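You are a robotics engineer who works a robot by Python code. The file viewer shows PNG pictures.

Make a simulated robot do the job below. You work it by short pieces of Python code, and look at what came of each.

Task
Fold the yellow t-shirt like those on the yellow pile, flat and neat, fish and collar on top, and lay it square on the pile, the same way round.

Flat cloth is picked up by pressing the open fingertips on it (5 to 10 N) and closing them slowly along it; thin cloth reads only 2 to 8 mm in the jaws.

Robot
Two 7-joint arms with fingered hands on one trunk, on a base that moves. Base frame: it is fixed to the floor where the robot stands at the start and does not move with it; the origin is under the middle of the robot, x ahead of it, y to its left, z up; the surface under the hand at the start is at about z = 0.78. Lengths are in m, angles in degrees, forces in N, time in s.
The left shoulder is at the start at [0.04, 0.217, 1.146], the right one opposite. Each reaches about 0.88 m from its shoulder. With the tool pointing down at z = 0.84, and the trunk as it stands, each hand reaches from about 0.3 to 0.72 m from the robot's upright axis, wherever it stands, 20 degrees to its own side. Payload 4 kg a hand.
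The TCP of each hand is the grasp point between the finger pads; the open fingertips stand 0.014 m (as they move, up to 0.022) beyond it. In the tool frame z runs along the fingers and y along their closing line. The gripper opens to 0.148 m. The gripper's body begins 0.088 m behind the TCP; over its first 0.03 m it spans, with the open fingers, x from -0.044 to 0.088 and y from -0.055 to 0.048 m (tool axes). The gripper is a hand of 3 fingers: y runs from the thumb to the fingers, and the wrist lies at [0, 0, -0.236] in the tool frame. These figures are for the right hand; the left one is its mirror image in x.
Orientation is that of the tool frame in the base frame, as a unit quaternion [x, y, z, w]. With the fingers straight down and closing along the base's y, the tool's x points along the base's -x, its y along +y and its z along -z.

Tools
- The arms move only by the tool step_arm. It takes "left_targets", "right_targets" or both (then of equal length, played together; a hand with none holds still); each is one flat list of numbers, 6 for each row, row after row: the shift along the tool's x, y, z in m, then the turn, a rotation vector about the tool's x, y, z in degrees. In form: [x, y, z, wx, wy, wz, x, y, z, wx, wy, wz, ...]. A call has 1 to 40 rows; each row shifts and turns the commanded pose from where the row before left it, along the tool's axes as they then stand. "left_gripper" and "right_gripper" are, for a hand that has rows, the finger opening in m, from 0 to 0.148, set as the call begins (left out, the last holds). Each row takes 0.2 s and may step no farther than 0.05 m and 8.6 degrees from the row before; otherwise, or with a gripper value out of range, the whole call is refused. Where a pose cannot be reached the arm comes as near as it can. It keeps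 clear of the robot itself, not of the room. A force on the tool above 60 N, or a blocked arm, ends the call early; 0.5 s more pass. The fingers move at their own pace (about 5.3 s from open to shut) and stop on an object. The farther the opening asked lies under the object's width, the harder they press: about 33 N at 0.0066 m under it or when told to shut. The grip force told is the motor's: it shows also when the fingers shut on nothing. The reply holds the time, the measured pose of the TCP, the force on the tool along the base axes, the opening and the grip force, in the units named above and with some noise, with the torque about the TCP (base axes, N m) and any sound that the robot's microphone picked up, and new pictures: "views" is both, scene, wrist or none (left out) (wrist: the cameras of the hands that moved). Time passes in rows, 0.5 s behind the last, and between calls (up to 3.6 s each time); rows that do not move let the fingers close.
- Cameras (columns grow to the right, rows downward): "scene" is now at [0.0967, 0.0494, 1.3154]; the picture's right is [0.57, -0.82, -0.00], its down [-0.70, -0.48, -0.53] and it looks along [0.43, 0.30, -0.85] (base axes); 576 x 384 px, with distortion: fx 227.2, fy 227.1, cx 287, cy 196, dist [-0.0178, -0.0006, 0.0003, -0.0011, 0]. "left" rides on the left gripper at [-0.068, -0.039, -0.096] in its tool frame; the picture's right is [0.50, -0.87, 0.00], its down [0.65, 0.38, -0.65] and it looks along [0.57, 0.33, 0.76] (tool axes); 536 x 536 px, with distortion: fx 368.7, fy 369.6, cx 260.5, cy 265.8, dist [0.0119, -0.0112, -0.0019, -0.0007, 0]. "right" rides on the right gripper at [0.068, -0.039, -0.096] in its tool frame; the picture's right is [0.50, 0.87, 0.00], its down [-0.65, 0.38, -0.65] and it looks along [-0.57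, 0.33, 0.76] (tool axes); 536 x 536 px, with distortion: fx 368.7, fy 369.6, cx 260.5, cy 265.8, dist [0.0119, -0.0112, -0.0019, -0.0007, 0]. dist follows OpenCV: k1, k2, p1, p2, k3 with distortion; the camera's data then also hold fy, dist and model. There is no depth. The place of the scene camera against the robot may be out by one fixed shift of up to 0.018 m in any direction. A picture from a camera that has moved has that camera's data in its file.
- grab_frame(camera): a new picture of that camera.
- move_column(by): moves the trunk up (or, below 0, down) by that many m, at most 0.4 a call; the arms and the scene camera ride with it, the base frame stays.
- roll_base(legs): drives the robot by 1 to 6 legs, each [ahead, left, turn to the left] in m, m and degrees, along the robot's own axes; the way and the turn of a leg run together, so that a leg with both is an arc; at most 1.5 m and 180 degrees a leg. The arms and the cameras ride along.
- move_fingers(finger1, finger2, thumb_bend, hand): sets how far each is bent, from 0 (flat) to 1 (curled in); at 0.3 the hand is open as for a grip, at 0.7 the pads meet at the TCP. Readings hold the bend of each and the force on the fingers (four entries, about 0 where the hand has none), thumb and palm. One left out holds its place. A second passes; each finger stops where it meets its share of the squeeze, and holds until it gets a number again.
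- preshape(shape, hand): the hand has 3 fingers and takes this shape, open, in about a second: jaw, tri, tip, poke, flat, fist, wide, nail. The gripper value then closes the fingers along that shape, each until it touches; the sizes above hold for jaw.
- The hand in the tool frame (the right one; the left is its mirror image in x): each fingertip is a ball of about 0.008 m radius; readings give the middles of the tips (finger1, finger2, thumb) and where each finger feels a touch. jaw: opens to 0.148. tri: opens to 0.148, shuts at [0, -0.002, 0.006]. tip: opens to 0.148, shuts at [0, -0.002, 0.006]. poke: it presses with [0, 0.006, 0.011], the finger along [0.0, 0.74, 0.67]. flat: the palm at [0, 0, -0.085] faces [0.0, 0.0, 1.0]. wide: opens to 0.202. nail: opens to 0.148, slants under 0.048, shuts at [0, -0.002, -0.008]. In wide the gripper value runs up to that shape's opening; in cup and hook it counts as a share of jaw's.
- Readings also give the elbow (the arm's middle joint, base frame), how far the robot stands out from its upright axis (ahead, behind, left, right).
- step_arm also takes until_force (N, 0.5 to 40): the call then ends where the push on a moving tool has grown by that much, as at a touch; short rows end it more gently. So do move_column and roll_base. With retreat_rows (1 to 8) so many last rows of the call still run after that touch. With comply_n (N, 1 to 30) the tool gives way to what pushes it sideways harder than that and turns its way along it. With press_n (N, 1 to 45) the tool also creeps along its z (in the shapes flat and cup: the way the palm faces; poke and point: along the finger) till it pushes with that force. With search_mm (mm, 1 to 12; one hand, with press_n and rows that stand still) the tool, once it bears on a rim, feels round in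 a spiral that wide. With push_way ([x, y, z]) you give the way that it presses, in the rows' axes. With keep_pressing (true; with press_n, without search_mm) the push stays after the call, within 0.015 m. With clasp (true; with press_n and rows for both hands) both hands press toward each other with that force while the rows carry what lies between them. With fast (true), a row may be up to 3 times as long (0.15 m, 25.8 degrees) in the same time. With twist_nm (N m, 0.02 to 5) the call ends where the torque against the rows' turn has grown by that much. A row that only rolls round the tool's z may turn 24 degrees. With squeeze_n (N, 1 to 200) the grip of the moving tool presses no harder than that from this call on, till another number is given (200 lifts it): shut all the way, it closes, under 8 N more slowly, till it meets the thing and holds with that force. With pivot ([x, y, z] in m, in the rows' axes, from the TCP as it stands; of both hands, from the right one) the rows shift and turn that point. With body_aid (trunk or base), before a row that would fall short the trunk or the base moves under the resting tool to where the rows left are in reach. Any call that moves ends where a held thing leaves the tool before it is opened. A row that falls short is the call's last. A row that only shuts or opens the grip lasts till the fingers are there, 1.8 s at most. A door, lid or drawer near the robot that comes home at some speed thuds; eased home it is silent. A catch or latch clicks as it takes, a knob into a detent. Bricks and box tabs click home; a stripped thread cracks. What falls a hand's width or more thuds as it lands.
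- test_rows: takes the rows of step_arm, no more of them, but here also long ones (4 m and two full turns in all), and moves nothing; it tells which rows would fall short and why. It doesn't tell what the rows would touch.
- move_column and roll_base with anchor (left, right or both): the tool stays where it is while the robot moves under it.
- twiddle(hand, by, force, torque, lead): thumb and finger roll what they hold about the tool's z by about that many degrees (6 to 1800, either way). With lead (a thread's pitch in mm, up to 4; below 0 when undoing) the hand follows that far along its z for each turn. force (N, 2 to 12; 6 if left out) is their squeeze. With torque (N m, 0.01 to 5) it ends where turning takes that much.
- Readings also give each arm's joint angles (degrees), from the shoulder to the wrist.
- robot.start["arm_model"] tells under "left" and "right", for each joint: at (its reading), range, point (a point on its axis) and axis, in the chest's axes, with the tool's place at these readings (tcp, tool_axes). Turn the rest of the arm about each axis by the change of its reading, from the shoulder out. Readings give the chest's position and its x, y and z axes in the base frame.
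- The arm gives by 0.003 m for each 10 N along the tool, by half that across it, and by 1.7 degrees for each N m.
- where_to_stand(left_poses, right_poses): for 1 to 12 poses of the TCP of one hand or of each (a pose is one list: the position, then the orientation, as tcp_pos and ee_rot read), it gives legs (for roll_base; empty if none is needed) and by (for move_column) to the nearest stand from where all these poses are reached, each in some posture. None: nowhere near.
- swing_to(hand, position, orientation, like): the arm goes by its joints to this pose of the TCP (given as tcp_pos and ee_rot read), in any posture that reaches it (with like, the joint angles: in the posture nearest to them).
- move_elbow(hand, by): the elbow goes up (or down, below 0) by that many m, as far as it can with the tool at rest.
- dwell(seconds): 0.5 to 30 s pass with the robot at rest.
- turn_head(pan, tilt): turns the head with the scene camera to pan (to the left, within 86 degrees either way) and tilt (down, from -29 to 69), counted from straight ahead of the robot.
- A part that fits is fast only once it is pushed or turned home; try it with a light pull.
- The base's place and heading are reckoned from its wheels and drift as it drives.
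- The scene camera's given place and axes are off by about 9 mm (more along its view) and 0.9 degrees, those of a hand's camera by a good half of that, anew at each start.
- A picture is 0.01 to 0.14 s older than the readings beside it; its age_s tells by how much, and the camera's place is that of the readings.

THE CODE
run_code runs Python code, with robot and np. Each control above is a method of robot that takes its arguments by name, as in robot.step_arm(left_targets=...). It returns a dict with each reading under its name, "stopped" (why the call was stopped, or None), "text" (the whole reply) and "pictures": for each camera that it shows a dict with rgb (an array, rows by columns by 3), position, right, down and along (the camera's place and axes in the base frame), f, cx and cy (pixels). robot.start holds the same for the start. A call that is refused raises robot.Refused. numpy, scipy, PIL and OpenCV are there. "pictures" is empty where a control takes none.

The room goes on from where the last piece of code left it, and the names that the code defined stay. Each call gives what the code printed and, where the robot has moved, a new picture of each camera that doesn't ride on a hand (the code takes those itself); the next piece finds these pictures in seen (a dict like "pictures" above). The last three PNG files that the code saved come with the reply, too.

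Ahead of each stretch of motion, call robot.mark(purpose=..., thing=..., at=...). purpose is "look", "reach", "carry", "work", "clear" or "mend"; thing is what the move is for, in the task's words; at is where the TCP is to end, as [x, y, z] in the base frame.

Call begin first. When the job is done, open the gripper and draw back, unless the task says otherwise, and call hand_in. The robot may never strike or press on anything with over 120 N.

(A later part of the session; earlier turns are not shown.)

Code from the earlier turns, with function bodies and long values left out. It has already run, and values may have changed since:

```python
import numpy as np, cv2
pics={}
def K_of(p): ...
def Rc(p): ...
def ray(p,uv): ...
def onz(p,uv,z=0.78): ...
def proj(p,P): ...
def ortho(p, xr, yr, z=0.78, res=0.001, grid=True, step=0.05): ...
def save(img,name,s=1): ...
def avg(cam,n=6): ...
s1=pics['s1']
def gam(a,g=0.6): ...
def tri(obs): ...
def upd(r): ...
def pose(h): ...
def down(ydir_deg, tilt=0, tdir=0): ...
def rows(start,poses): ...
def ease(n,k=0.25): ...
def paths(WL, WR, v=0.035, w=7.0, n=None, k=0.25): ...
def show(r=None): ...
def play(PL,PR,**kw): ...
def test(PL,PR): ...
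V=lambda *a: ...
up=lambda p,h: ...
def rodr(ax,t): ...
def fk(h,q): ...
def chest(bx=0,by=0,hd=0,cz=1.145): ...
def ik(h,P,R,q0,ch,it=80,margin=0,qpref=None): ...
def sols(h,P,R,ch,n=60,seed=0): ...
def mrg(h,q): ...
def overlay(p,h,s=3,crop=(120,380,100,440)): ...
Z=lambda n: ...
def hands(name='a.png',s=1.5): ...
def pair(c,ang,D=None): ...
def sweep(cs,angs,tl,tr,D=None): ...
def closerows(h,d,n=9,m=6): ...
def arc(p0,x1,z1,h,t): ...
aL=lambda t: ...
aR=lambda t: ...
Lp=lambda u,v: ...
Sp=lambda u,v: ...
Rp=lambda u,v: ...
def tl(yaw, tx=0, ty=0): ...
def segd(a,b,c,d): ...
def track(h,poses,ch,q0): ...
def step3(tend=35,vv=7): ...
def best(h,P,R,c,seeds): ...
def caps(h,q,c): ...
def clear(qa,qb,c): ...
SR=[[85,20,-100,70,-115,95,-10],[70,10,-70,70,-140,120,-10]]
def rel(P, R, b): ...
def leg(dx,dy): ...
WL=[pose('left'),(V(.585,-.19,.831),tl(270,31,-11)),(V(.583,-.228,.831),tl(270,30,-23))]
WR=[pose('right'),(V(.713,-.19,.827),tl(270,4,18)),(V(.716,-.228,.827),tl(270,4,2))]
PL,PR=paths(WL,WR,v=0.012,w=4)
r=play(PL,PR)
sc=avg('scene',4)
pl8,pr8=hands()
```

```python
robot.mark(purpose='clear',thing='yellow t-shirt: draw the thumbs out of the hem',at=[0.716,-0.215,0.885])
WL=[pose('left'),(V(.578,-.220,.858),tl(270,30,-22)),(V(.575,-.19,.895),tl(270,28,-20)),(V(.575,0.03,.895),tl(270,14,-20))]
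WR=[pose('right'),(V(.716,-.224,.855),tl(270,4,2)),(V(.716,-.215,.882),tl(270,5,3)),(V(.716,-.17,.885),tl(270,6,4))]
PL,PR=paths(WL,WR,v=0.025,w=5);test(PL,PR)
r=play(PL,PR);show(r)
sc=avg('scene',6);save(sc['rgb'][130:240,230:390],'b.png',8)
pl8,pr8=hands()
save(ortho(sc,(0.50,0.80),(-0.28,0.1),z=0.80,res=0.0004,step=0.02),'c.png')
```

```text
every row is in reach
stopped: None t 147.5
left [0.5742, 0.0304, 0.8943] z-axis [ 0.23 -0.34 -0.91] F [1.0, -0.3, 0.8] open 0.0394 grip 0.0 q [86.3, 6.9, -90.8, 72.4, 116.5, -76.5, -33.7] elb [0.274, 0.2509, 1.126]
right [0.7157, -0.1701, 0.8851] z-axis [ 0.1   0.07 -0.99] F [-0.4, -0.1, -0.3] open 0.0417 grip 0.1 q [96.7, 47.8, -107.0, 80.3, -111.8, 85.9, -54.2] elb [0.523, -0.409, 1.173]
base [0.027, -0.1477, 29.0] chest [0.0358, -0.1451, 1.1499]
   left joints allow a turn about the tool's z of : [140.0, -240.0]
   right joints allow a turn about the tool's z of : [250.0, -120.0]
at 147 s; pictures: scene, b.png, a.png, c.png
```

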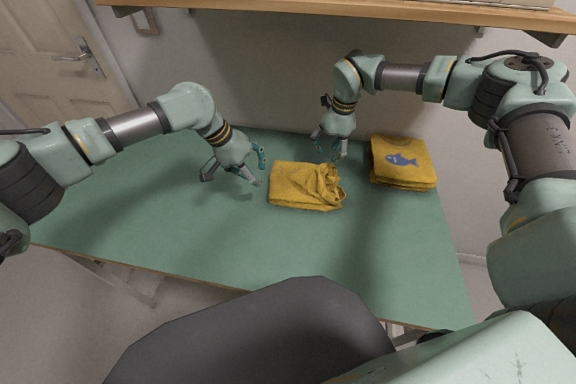

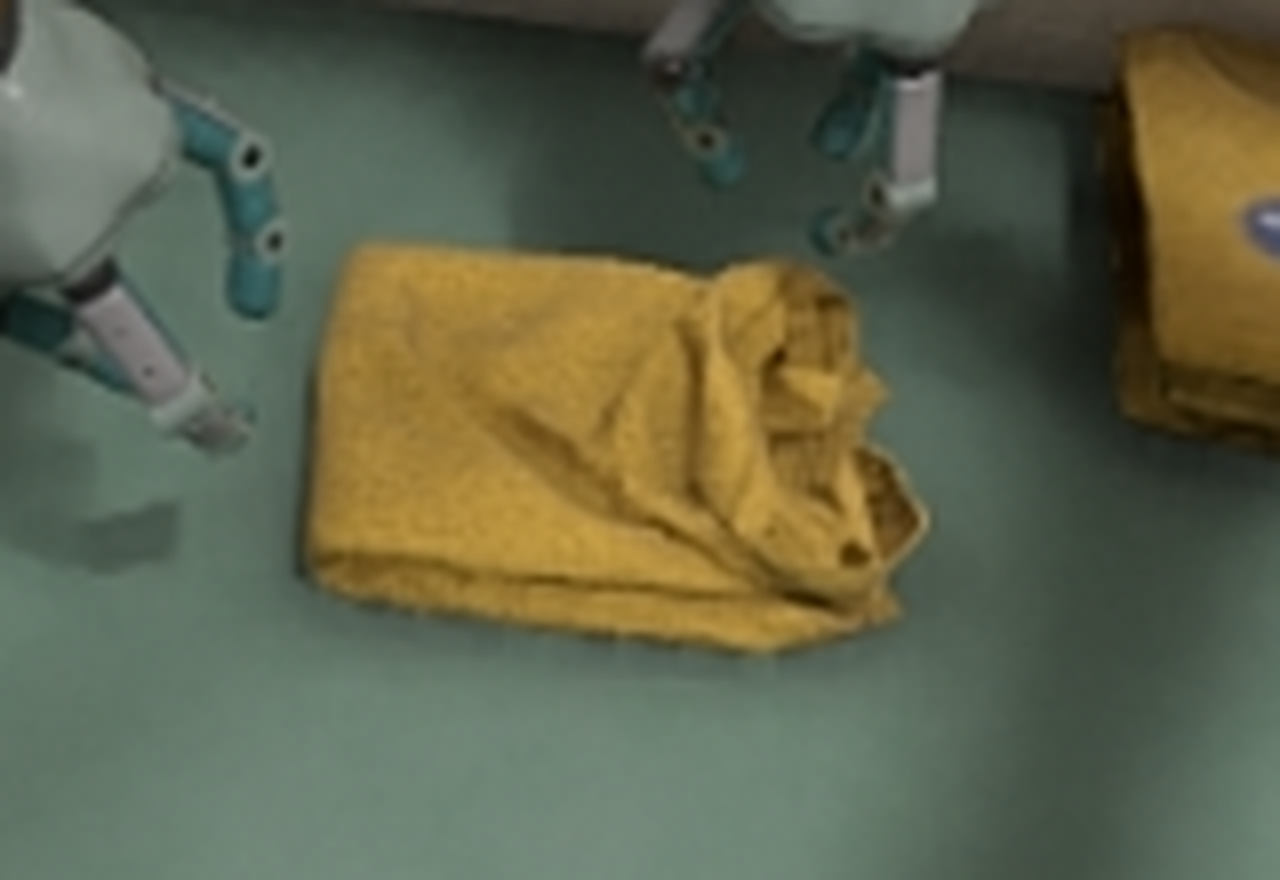

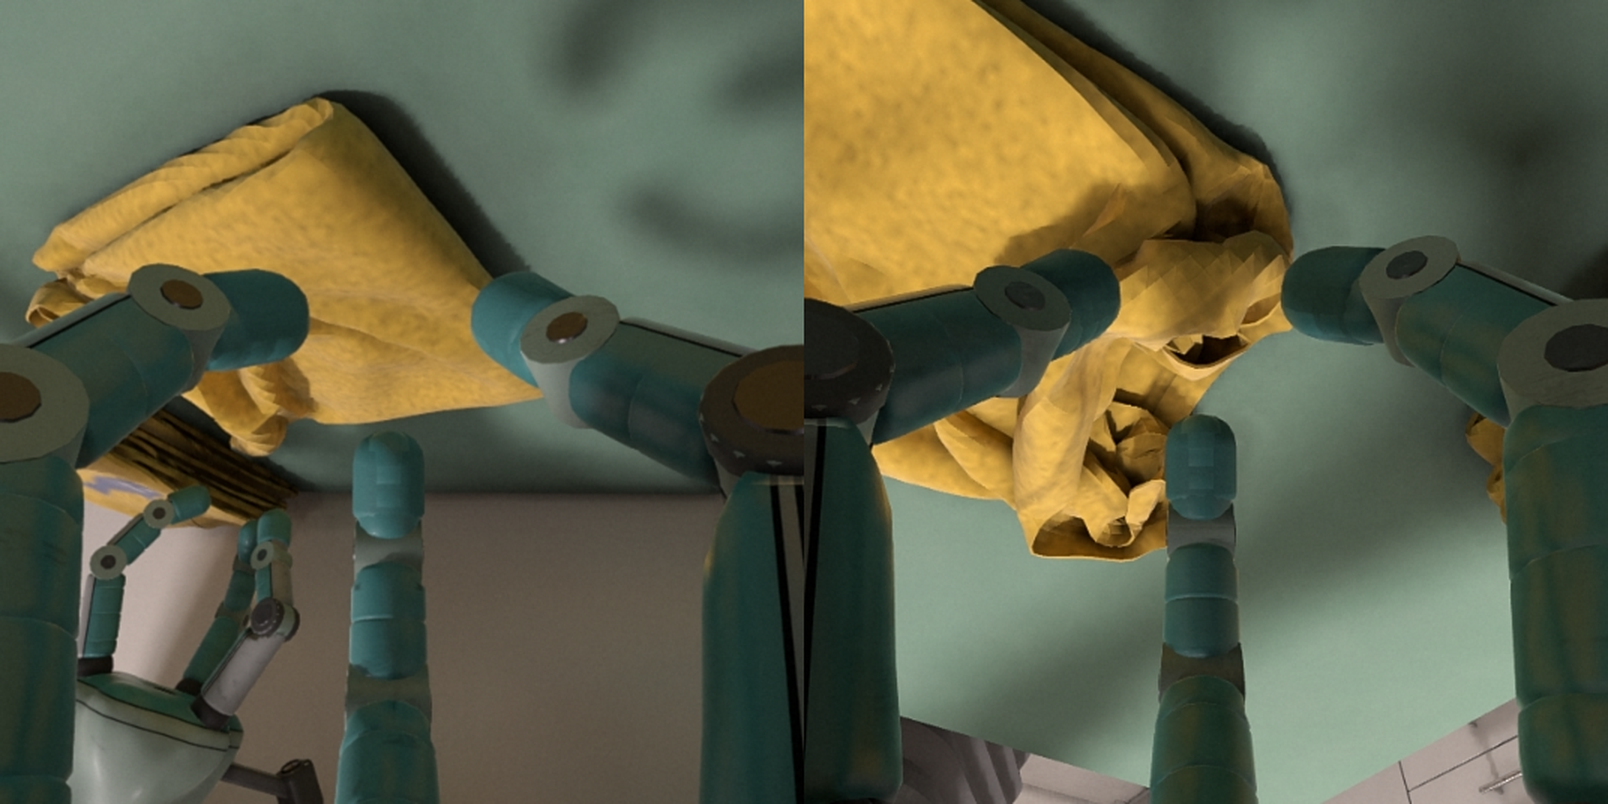

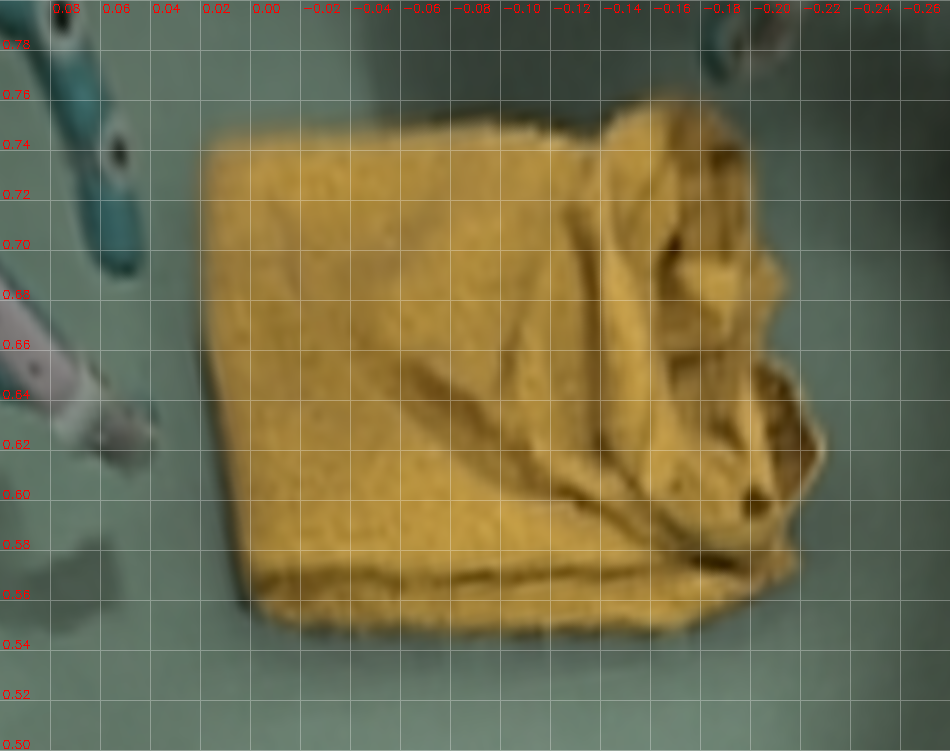

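```python
pics['s13']=sc;pics['l13']=pl8;pics['r13']=pr8
a=avg('right',8);b=avg('left',8)
save(gam(a['rgb'][60:400,0:360],0.9),'a.png',3.5)
save(gam(b['rgb'][40:340,0:380],0.9),'b.png',3.5)
save(np.hstack([ortho(a,(0.52,0.80),(-0.26,0.04),z=0.815,res=0.0004,step=0.02),ortho(b,(0.52,0.80),(-0.26,0.04),z=0.815,res=0.0004,step=0.02)]),'c.png')
```

```text
at 147 s; pictures: a.png, b.png, c.png
```

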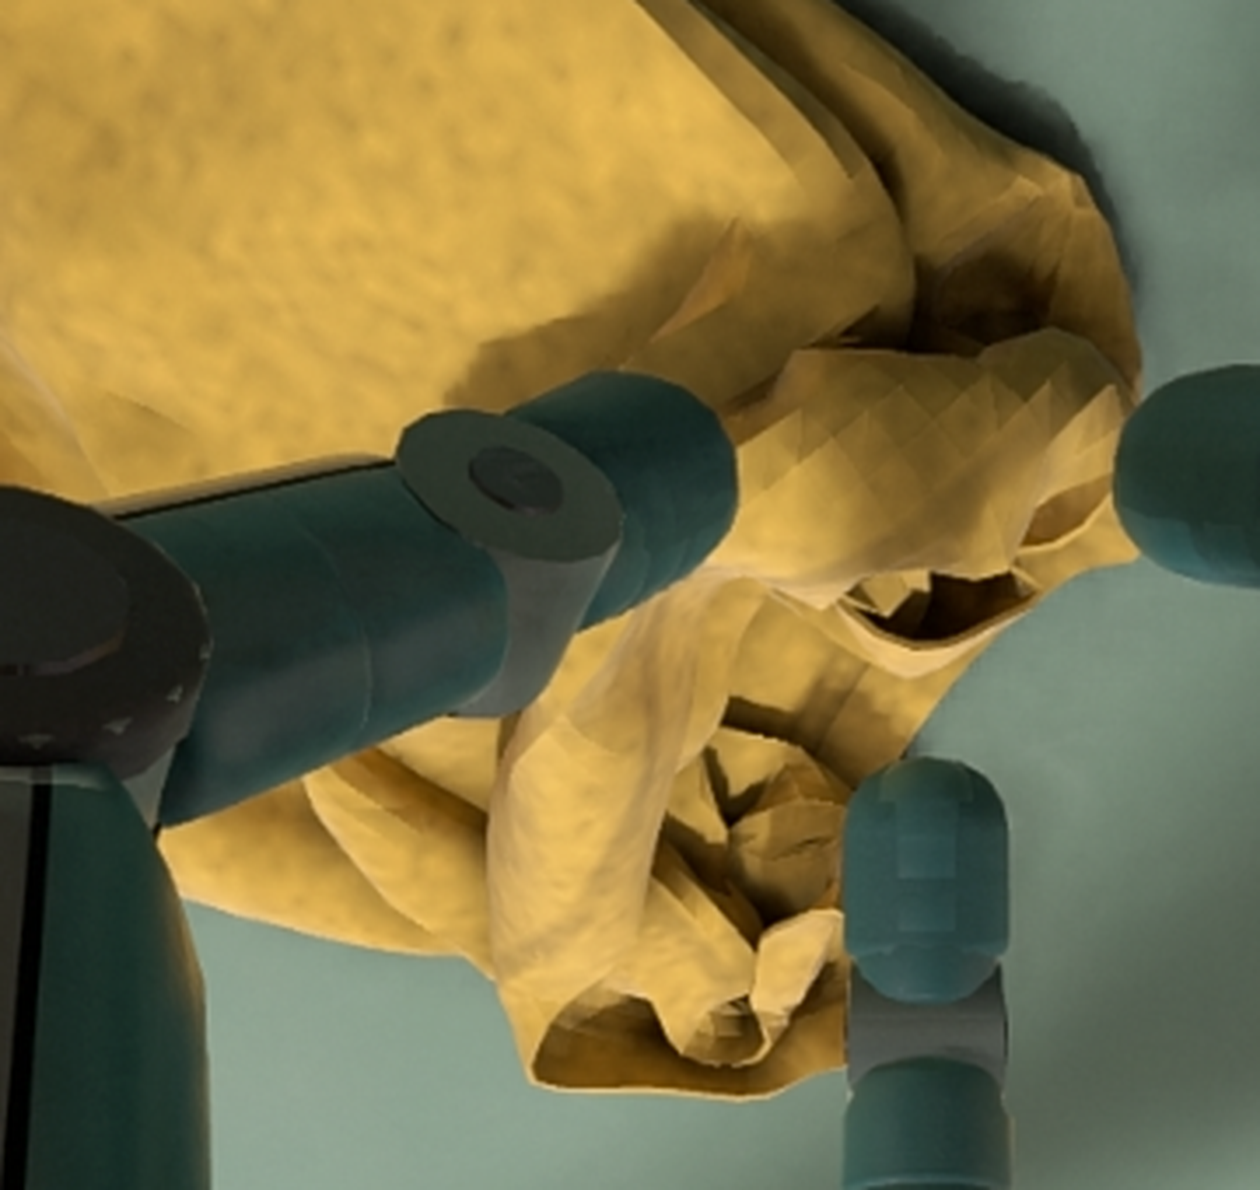

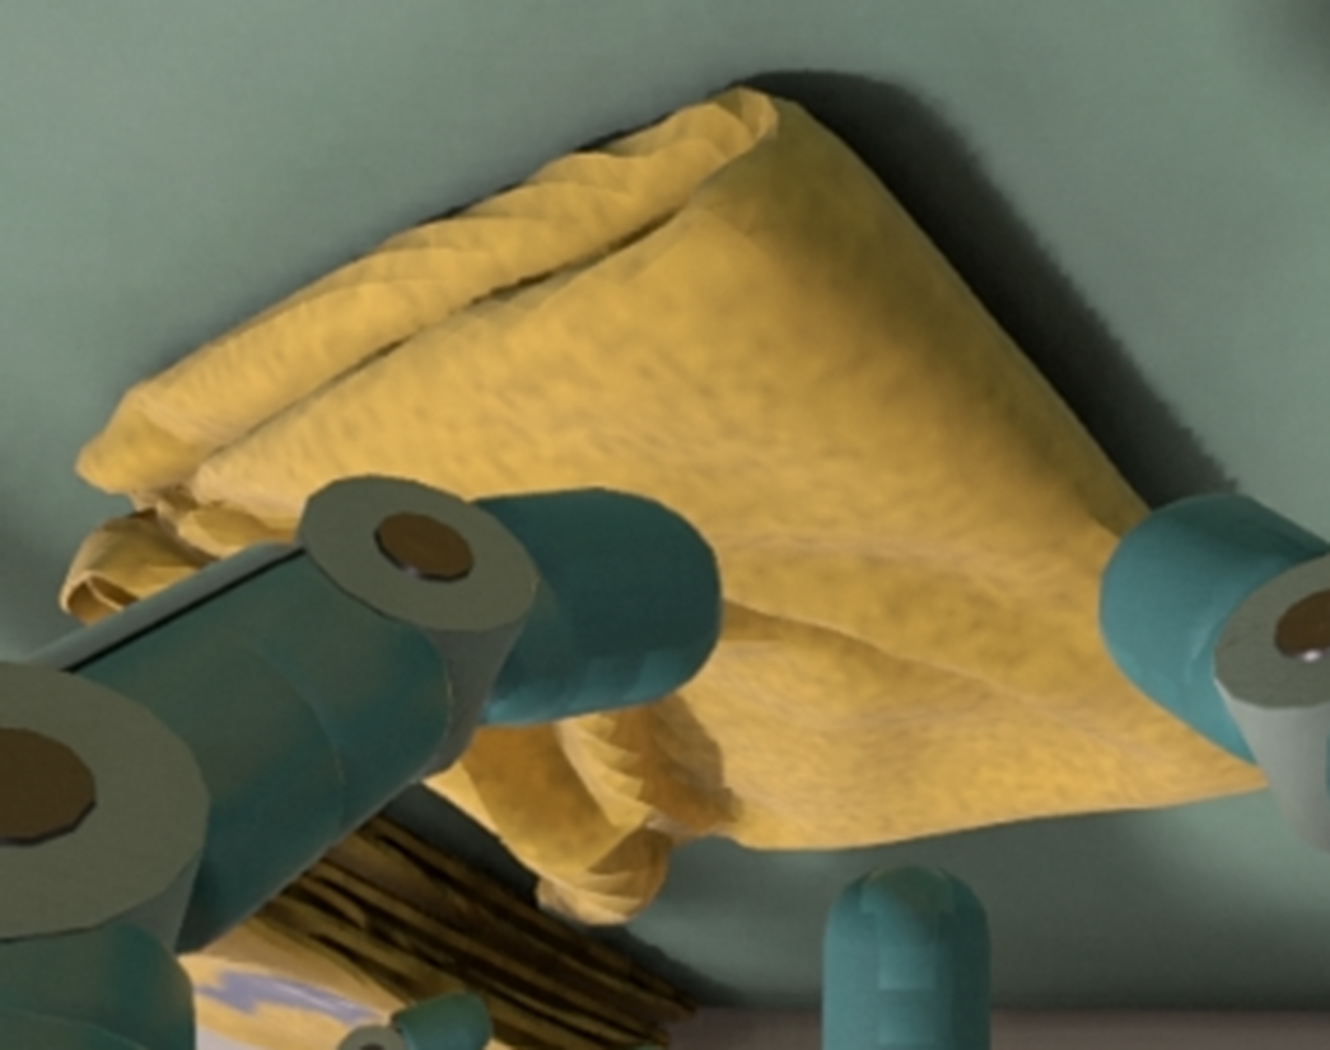

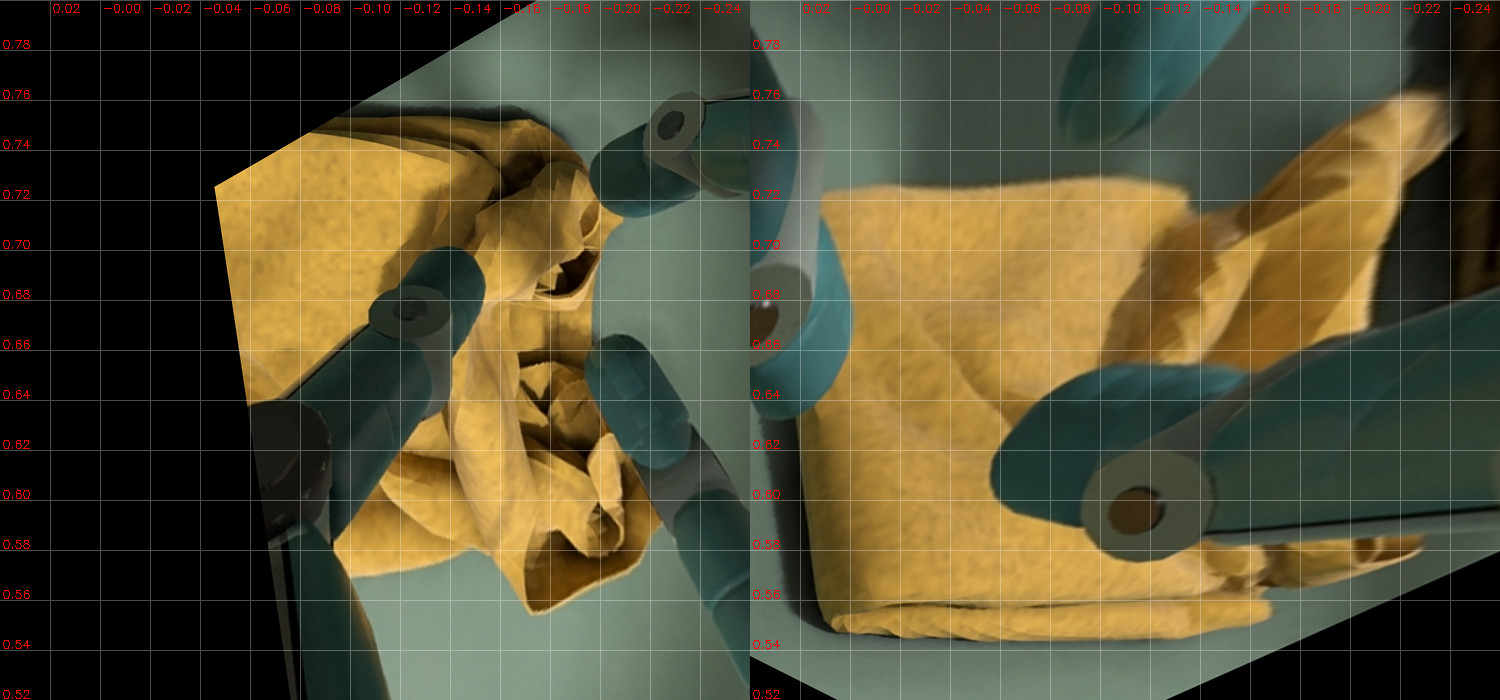

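```python
robot.mark(purpose='mend',thing='yellow t-shirt: smooth the rucked hem',at=[0.595,-0.225,0.82])
Rs=tl(270,3,28)
def stroke(x0,x1,zb0,zb1,y0=-0.055,y1=-0.235,R=Rs,lift=0.05):
    off=R.apply([0,0.0145,0.006])+V(0,0,-0.008)
    P=lambda x,y,z:(V(x,y,z)-off,R)
    return [P(x0,y0+0.012,zb0+0.035),P(x0,y0,zb0+0.003),P(x0+(x1-x0)*.3,y0+(y1-y0)*.3,zb0),P(x0+(x1-x0)*.7,y0+(y1-y0)*.7,(zb0+zb1)/2),P(x1,y1,zb1),P(x1,y1-0.012,zb1+lift)]
W=stroke(0.618,0.596,0.802,0.798)
_,P1=paths(None,[pose('right'),(V(0.66,-0.085,0.885),tl(270,4,20)),W[0]],v=0.035)
_,P2=paths(None,W,v=0.014,k=0.1)
print(len(P1),len(P2));test(None,P1+P2)
r=play(None,P1+P2);show(r)
def look(n=6):
    sc=avg('scene',n);a=avg('left',3);b=avg('right',3)
    c=proj(sc,[[0.65,-0.11,0.8]])[0].astype(int)
    save(sc['rgb'][max(0,c[1]-50):c[1]+50,c[0]-70:c[0]+70],'b.png',8)
    save(np.hstack([a['rgb'],b['rgb']]),'a.png',1.6)
    return sc,a,b
sc,pl8,pr8=look()
```

```text
7 21
every row is in reach
stopped: None t 154.3
left [0.5741, 0.0301, 0.8944] z-axis [ 0.23 -0.34 -0.91] F [0.4, -0.3, 0.5] open 0.0394 grip 0.1 q [86.4, 6.9, -90.8, 72.2, 116.7, -76.7, -33.8] elb [0.274, 0.2509, 1.126]
right [0.5966, -0.2366, 0.8685] z-axis [ 0.04  0.47 -0.88] F [0.2, 0.7, -0.3] open 0.0417 grip 0.1 q [80.0, 78.2, -91.5, 111.2, -100.9, 63.7, -49.6] elb [0.428, -0.576, 1.13]
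base [0.027, -0.1477, 29.0] chest [0.0352, -0.1462, 1.1483]
   right joints allow a turn about the tool's z of : [220.0, -120.0]
at 154 s; pictures: scene, b.png, a.png
```

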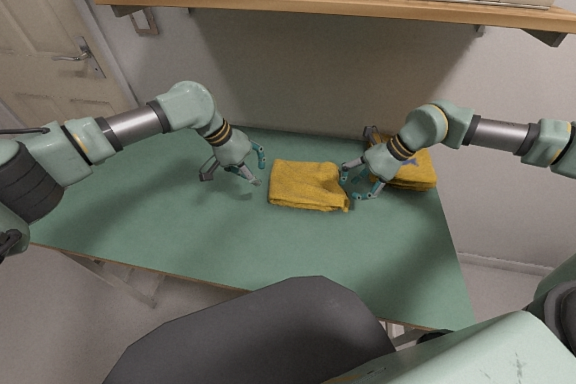

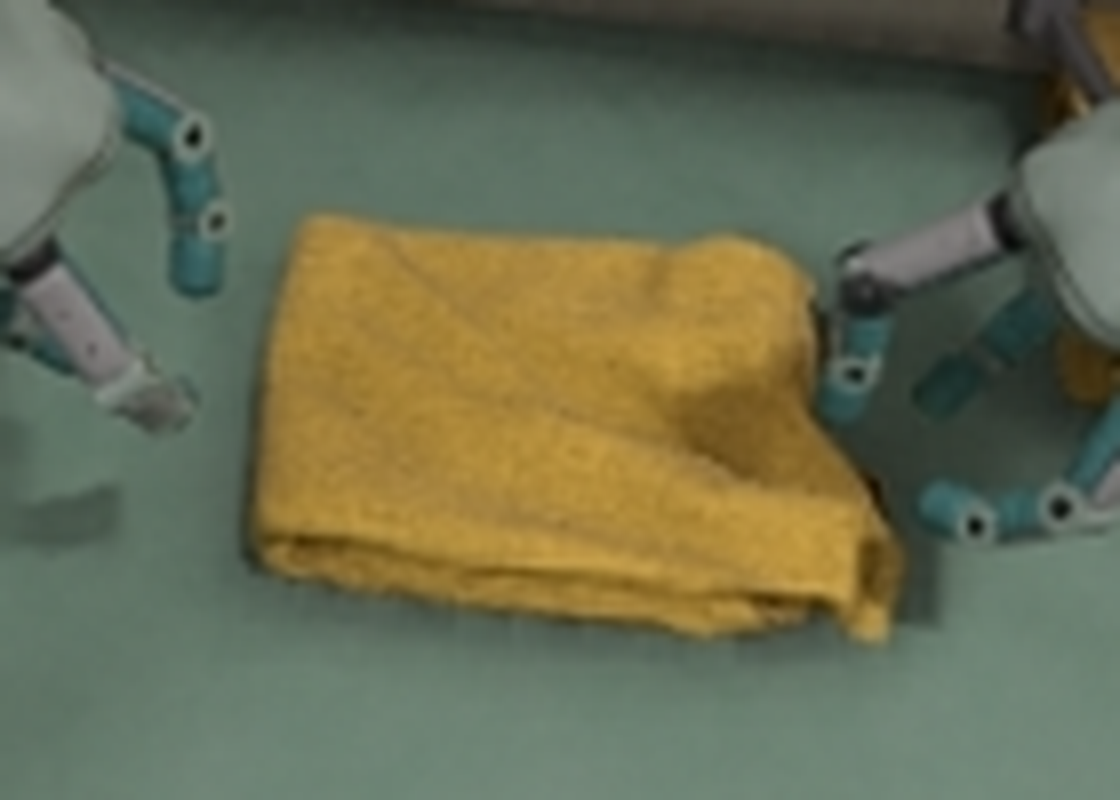

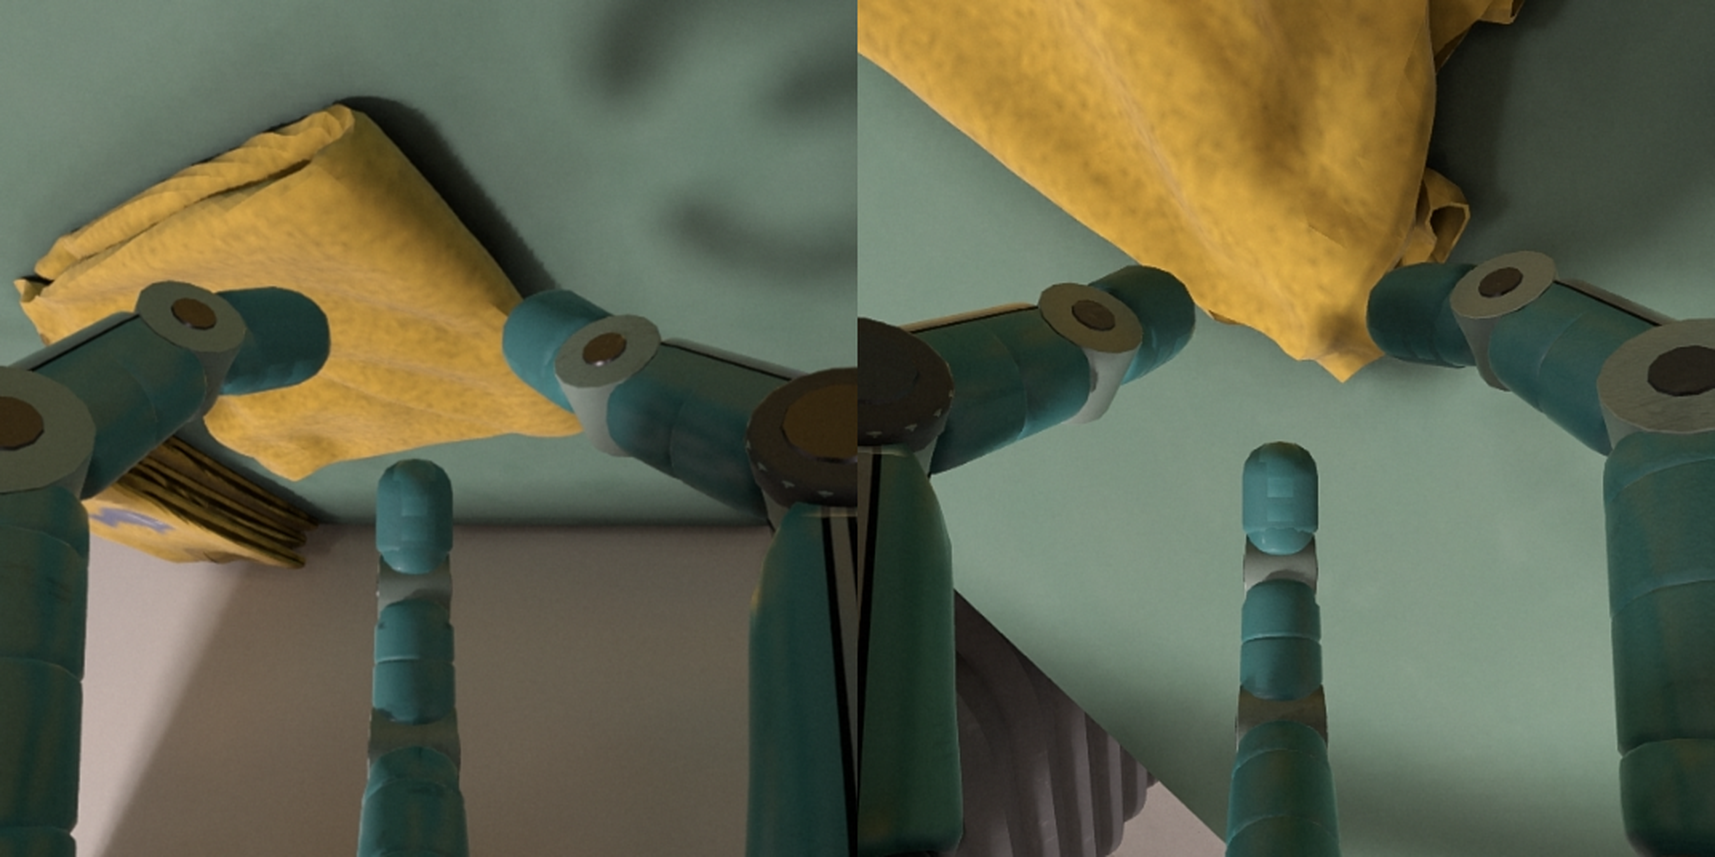

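```python
robot.mark(purpose='mend',thing='yellow t-shirt: smooth the far half of the hem',at=[0.705,-0.22,0.82])
W=stroke(0.682,0.706,0.803,0.798,y0=-0.085,y1=-0.228)
_,P1=paths(None,[pose('right'),(V(0.65,-0.13,0.875),Rs),W[0]],v=0.035)
_,P2=paths(None,W,v=0.014,k=0.1)
print(len(P1),len(P2));test(None,P1+P2)
r=play(None,P1+P2);show(r)
sc,pl8,pr8=look()
save(ortho(sc,(0.50,0.80),(-0.28,0.1),z=0.80,res=0.0004,step=0.02),'c.png')
```

```text
7 18
every row is in reach
stopped: None t 159.8
left [0.5741, 0.0301, 0.8946] z-axis [ 0.23 -0.34 -0.91] F [0.5, -0.4, 0.7] open 0.0394 grip 0.0 q [86.3, 6.9, -90.8, 72.4, 116.5, -76.5, -33.7] elb [0.274, 0.2509, 1.126]
right [0.7054, -0.2298, 0.8676] z-axis [ 0.05  0.47 -0.88] F [0.7, 0.0, 0.0] open 0.0417 grip 0.1 q [79.8, 66.3, -88.4, 82.9, -92.9, 70.9, -70.6] elb [0.475, -0.517, 1.12]
base [0.0269, -0.1477, 29.0] chest [0.0356, -0.1459, 1.1496]
   right joints allow a turn about the tool's z of : [240.0, -100.0]
at 160 s; pictures: scene, b.png, a.png, c.png
```

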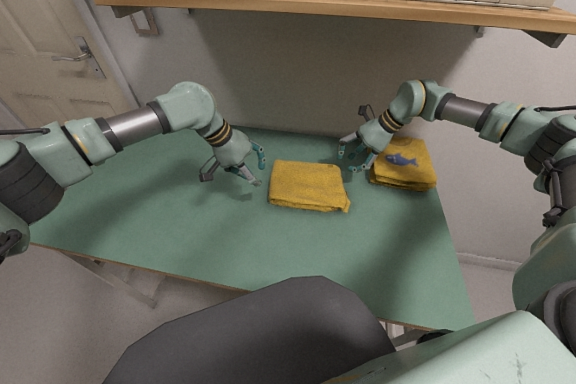

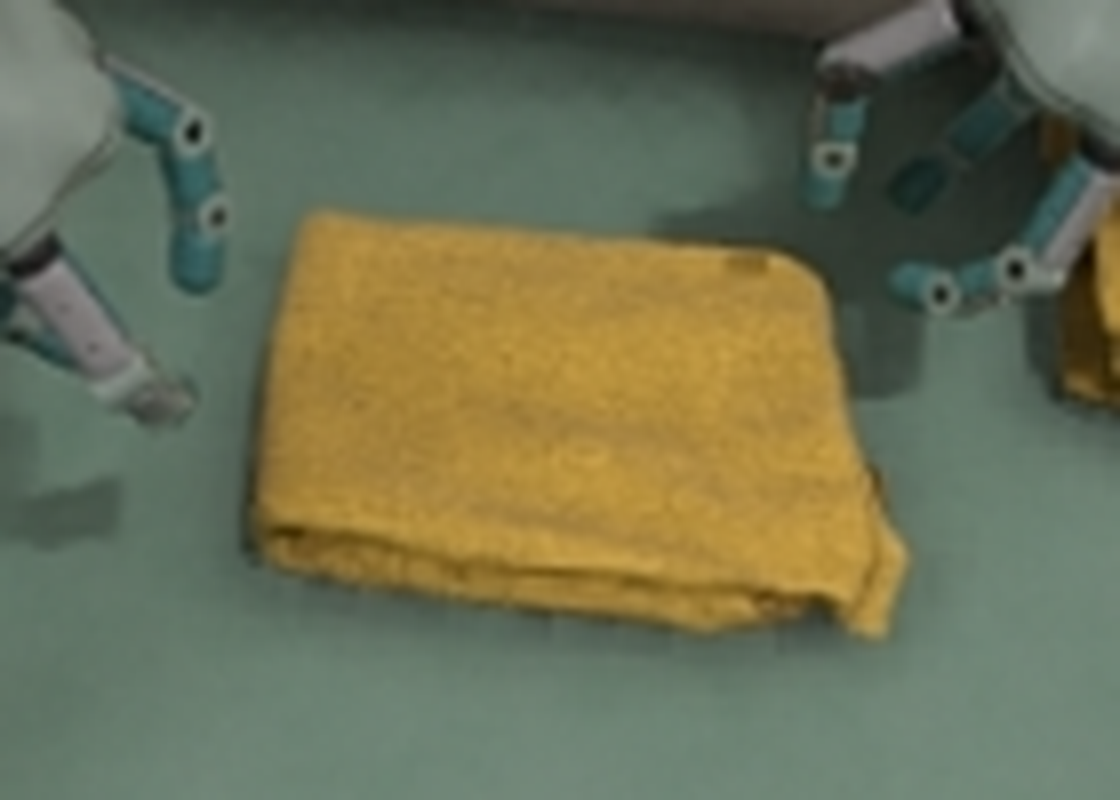

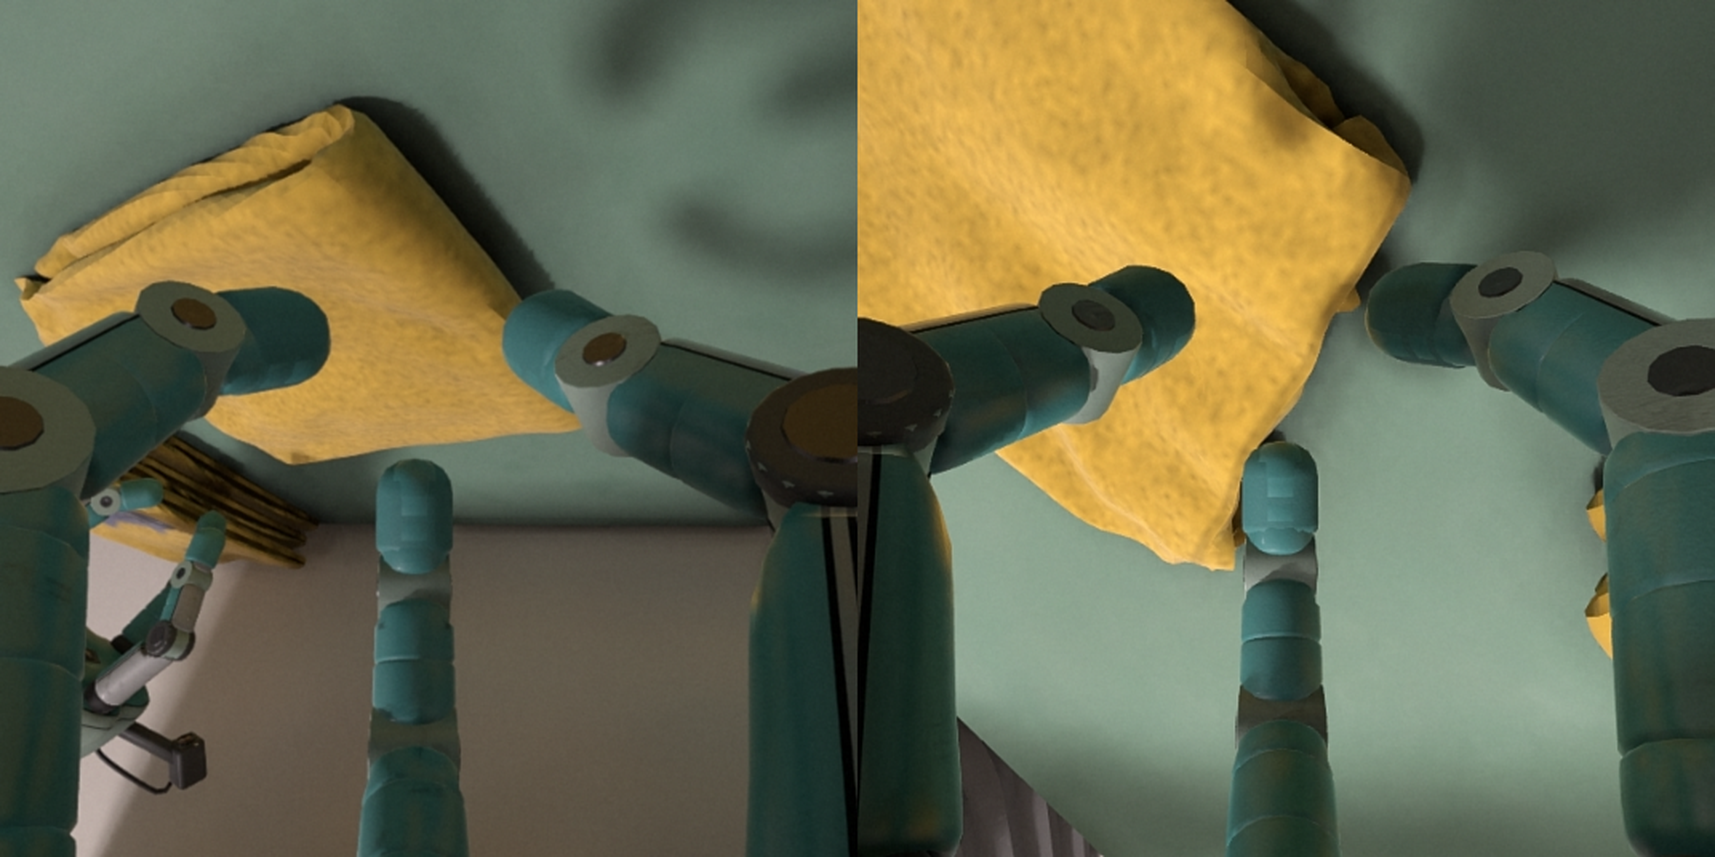

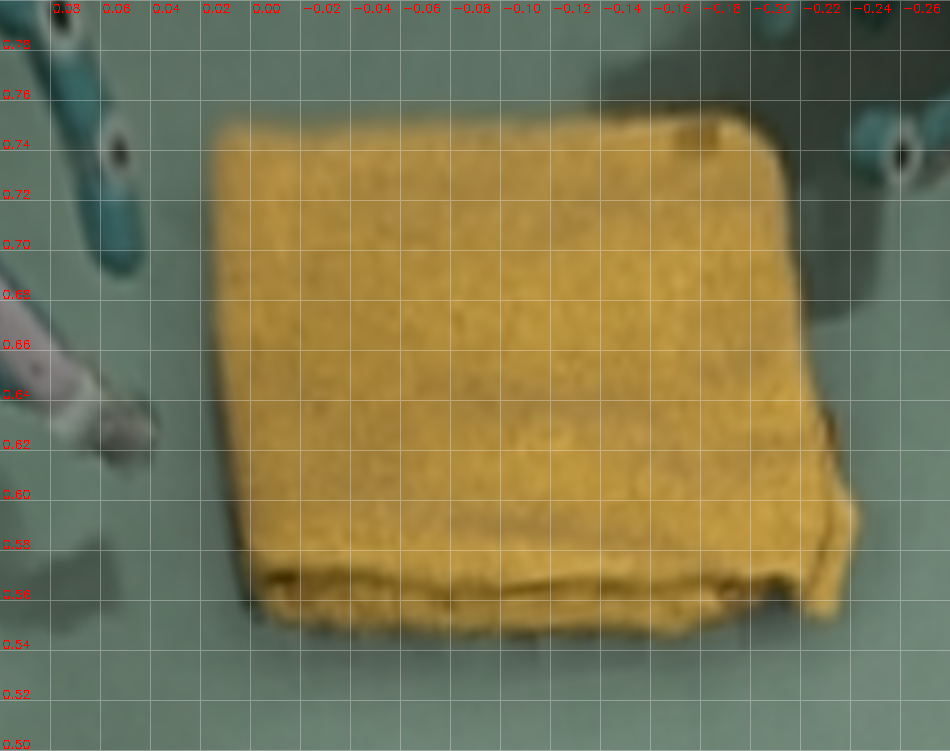

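```python
pics['s14']=sc;pics['l14']=pl8
def vline(p,uvs):
    D=ray(p,uvs);az=np.arctan2(D[:,1],D[:,0]);return np.array(p['position'][:2]),az
for p,uv in((s1,[[399,253],[365,294]]),(pics['s9'],[[455,314],[420,321]])):
    o,az=vline(p,uv);print(o,np.degrees(az))
save(gam(pics['s9']['rgb'][280:384,370:530]),'a.png',6)
save(gam(np.vstack([pics['s14']['rgb'][0:70,430:576],pics['s11']['rgb'][0:70,430:576]])),'b.png',7)
save(ortho(pl8,(0.52,0.78),(-0.10,0.06),z=0.795,res=0.0003,step=0.02),'c.png')
SL=[[85,30,-97,90,115,-95,-20],[70,10,-70,70,120,-120,-20],[85,0,-97,70,115,-70,-20]]
for hd in(30,38,45):
  for (lt,rt) in(((14,-30),(-3,-28)),((20,-30),(0,-25))):
    line=''
    for by in np.arange(-0.15,0.11,0.05):
        c=chest(0.305+0.058*by-0.267,by,hd,1.145)
        a=best('left',V(0.585,-0.02,0.803),tl(270,*lt),c,SL);b=best('right',V(0.712,0.0,0.803),tl(270,*rt),c,SR)
        s=('L' if a[1]<1e-3 else '-')+('R' if b[1]<1e-3 else '-')
        if s=='LR': s+=f'({clear(a[0],b[0],c):.2f},q2 {a[0][1]:.0f} {b[0][1]:.0f},q4 {a[0][3]:.0f} {b[0][3]:.0f})'
        line+=f' {by:.2f}:{s}'
    print(hd,lt,rt,line)
```

```text
[ 0.1177 -0.0322] [-68.08063354 -68.50669712]
[0.1721 0.0011] [-75.53177097 -73.9577132 ]
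30 (14, -30) (-3, -28)  -0.15:L- -0.10:L- -0.05:L- 0.00:LR(0.02,q2 -16 18,q4 56 43) 0.05:-R 0.10:-R
30 (20, -30) (0, -25)  -0.15:L- -0.10:L- -0.05:LR(0.03,q2 -7 12,q4 66 35) 0.00:LR(0.03,q2 -13 22,q4 64 52) 0.05:LR(0.03,q2 -19 31,q4 60 62) 0.10:-R
38 (14, -30) (-3, -28)  -0.15:L- -0.10:L- -0.05:-R 0.00:-R 0.05:-R 0.10:-R
38 (20, -30) (0, -25)  -0.15:L- -0.10:LR(0.03,q2 -14 17,q4 55 36) -0.05:LR(0.03,q2 -18 28,q4 55 53) 0.00:-R 0.05:-R 0.10:-R
45 (14, -30) (-3, -28)  -0.15:-- -0.10:-R -0.05:-R 0.00:-R 0.05:-R 0.10:-R
45 (20, -30) (0, -25)  -0.15:-R -0.10:-R -0.05:-R 0.00:-R 0.05:-R 0.10:-R
at 160 s; pictures: a.png, b.png, c.png
```

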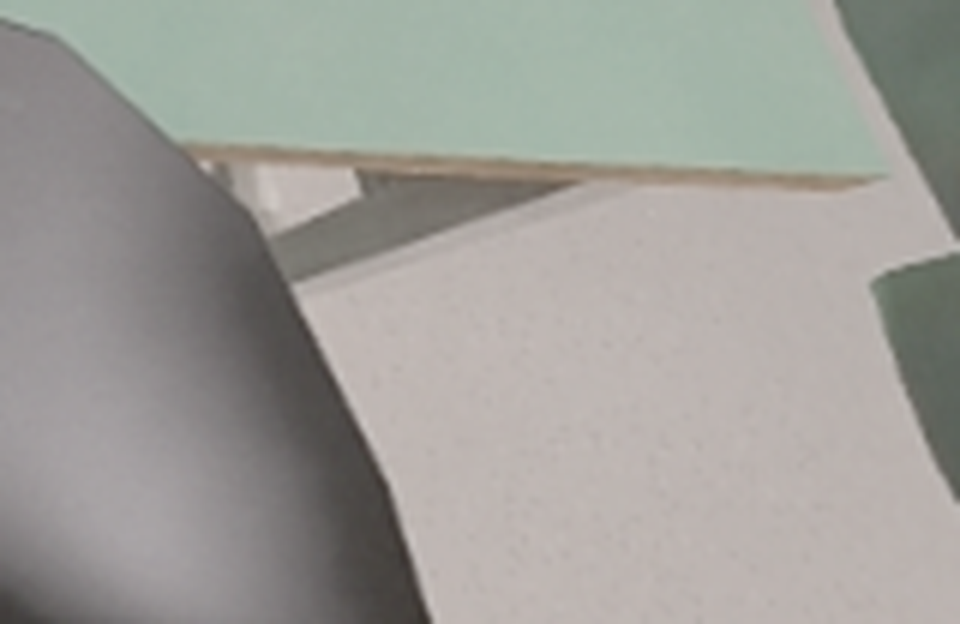

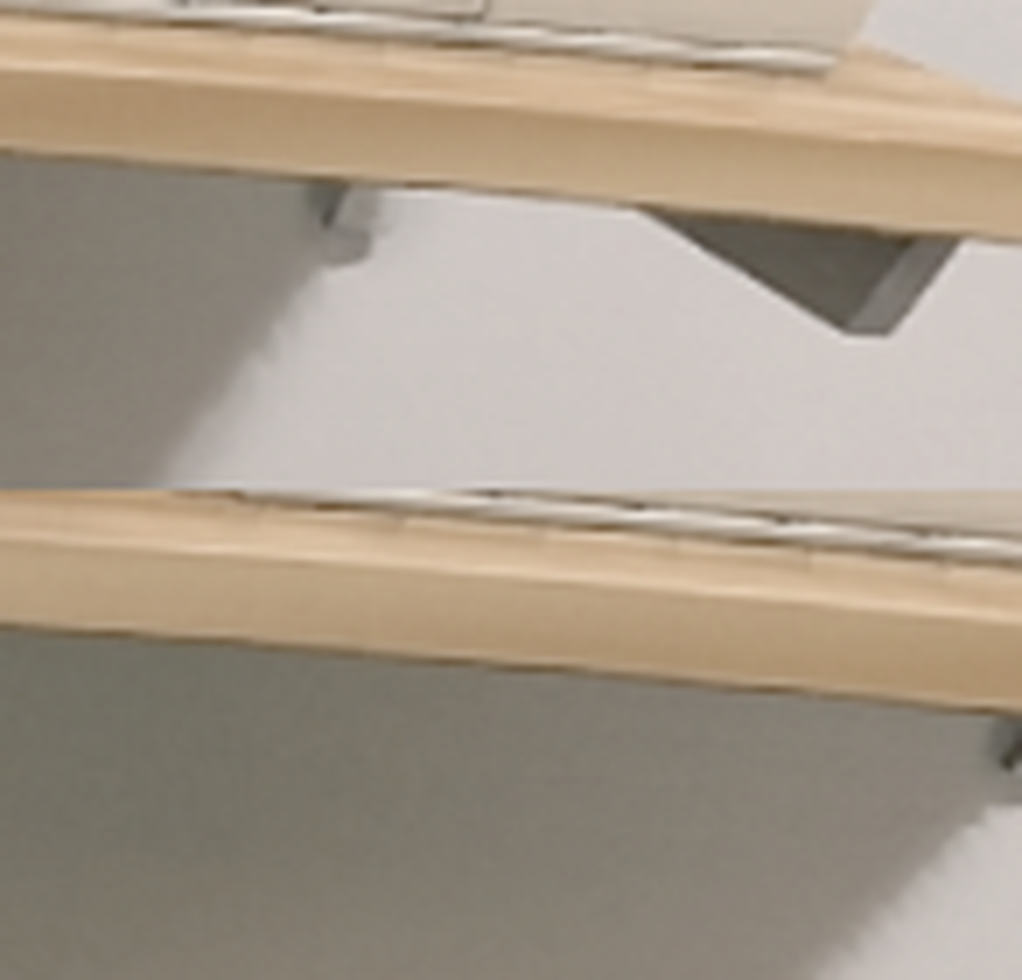

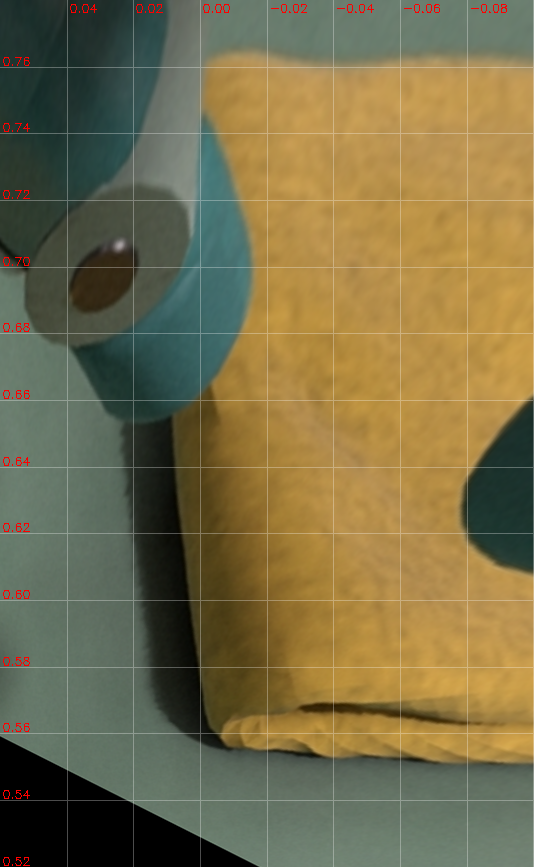

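```python
s3=pics['s3'];s14=pics['s14']
save(gam(s3['rgb'][110:180,476:576]),'a.png',9)
save(gam(np.vstack([s14['rgb'][0:50,90:210],pics['s11']['rgb'][0:50,180:300]])),'b.png',8)
print(tri([(s3,np.array([554,153])),(s14,np.array([430+846/7-.43,333/7-.43]))]))
print('upright foot',tri([(pics['s11'],np.array([430+1008/7,(768-490)/7])),(s14,np.array([430+328/7,226/7]))]))
# leg: inner/front edge seen in two pictures
p1=s1;p2=pics['s9']
def az(p,uv):
    D=ray(p,uv);return np.arctan2(D[:,1],D[:,0]).mean()
a1=az(p1,[[1205/3,230+64/3],[1085/3,230+198/3]]);a2=az(p2,[[370+580/6,280+185/6],[370+297/6,280+283/6]])
t=np.linalg.solve(np.array([[np.cos(a1),-np.cos(a2)],[np.sin(a1),-np.sin(a2)]]),p2['position'][:2]-p1['position'][:2]);print('leg',p1['position'][:2]+t[0]*np.array([np.cos(a1),np.sin(a1)]),np.degrees([a1,a2]))
print(onz(p2,[[370+580/6,280+185/6]],0.74),onz(p2,[[370+580/6,280+185/6]],0.70),onz(p2,[[370+887/6,280+176/6]],0.78))
```

```text
(array([ 0.57859777, -0.44848016,  1.22767213]), [array([-0.8,  1. ]), array([ 1.4, -1.5])])
upright foot (array([ 0.93349688, -0.51458009,  1.15741751]), [array([ 0.1, -0.1]), array([-0. ,  0.1])])
leg [ 0.28765141 -0.45606156] [-68.15120342 -75.81510743]
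[[ 0.28055455 -0.42542003  0.74      ]] [[ 0.28797532 -0.45460375  0.7       ]] [[ 0.27437598 -0.5148619   0.78      ]]
at 160 s; pictures: a.png, b.png
```

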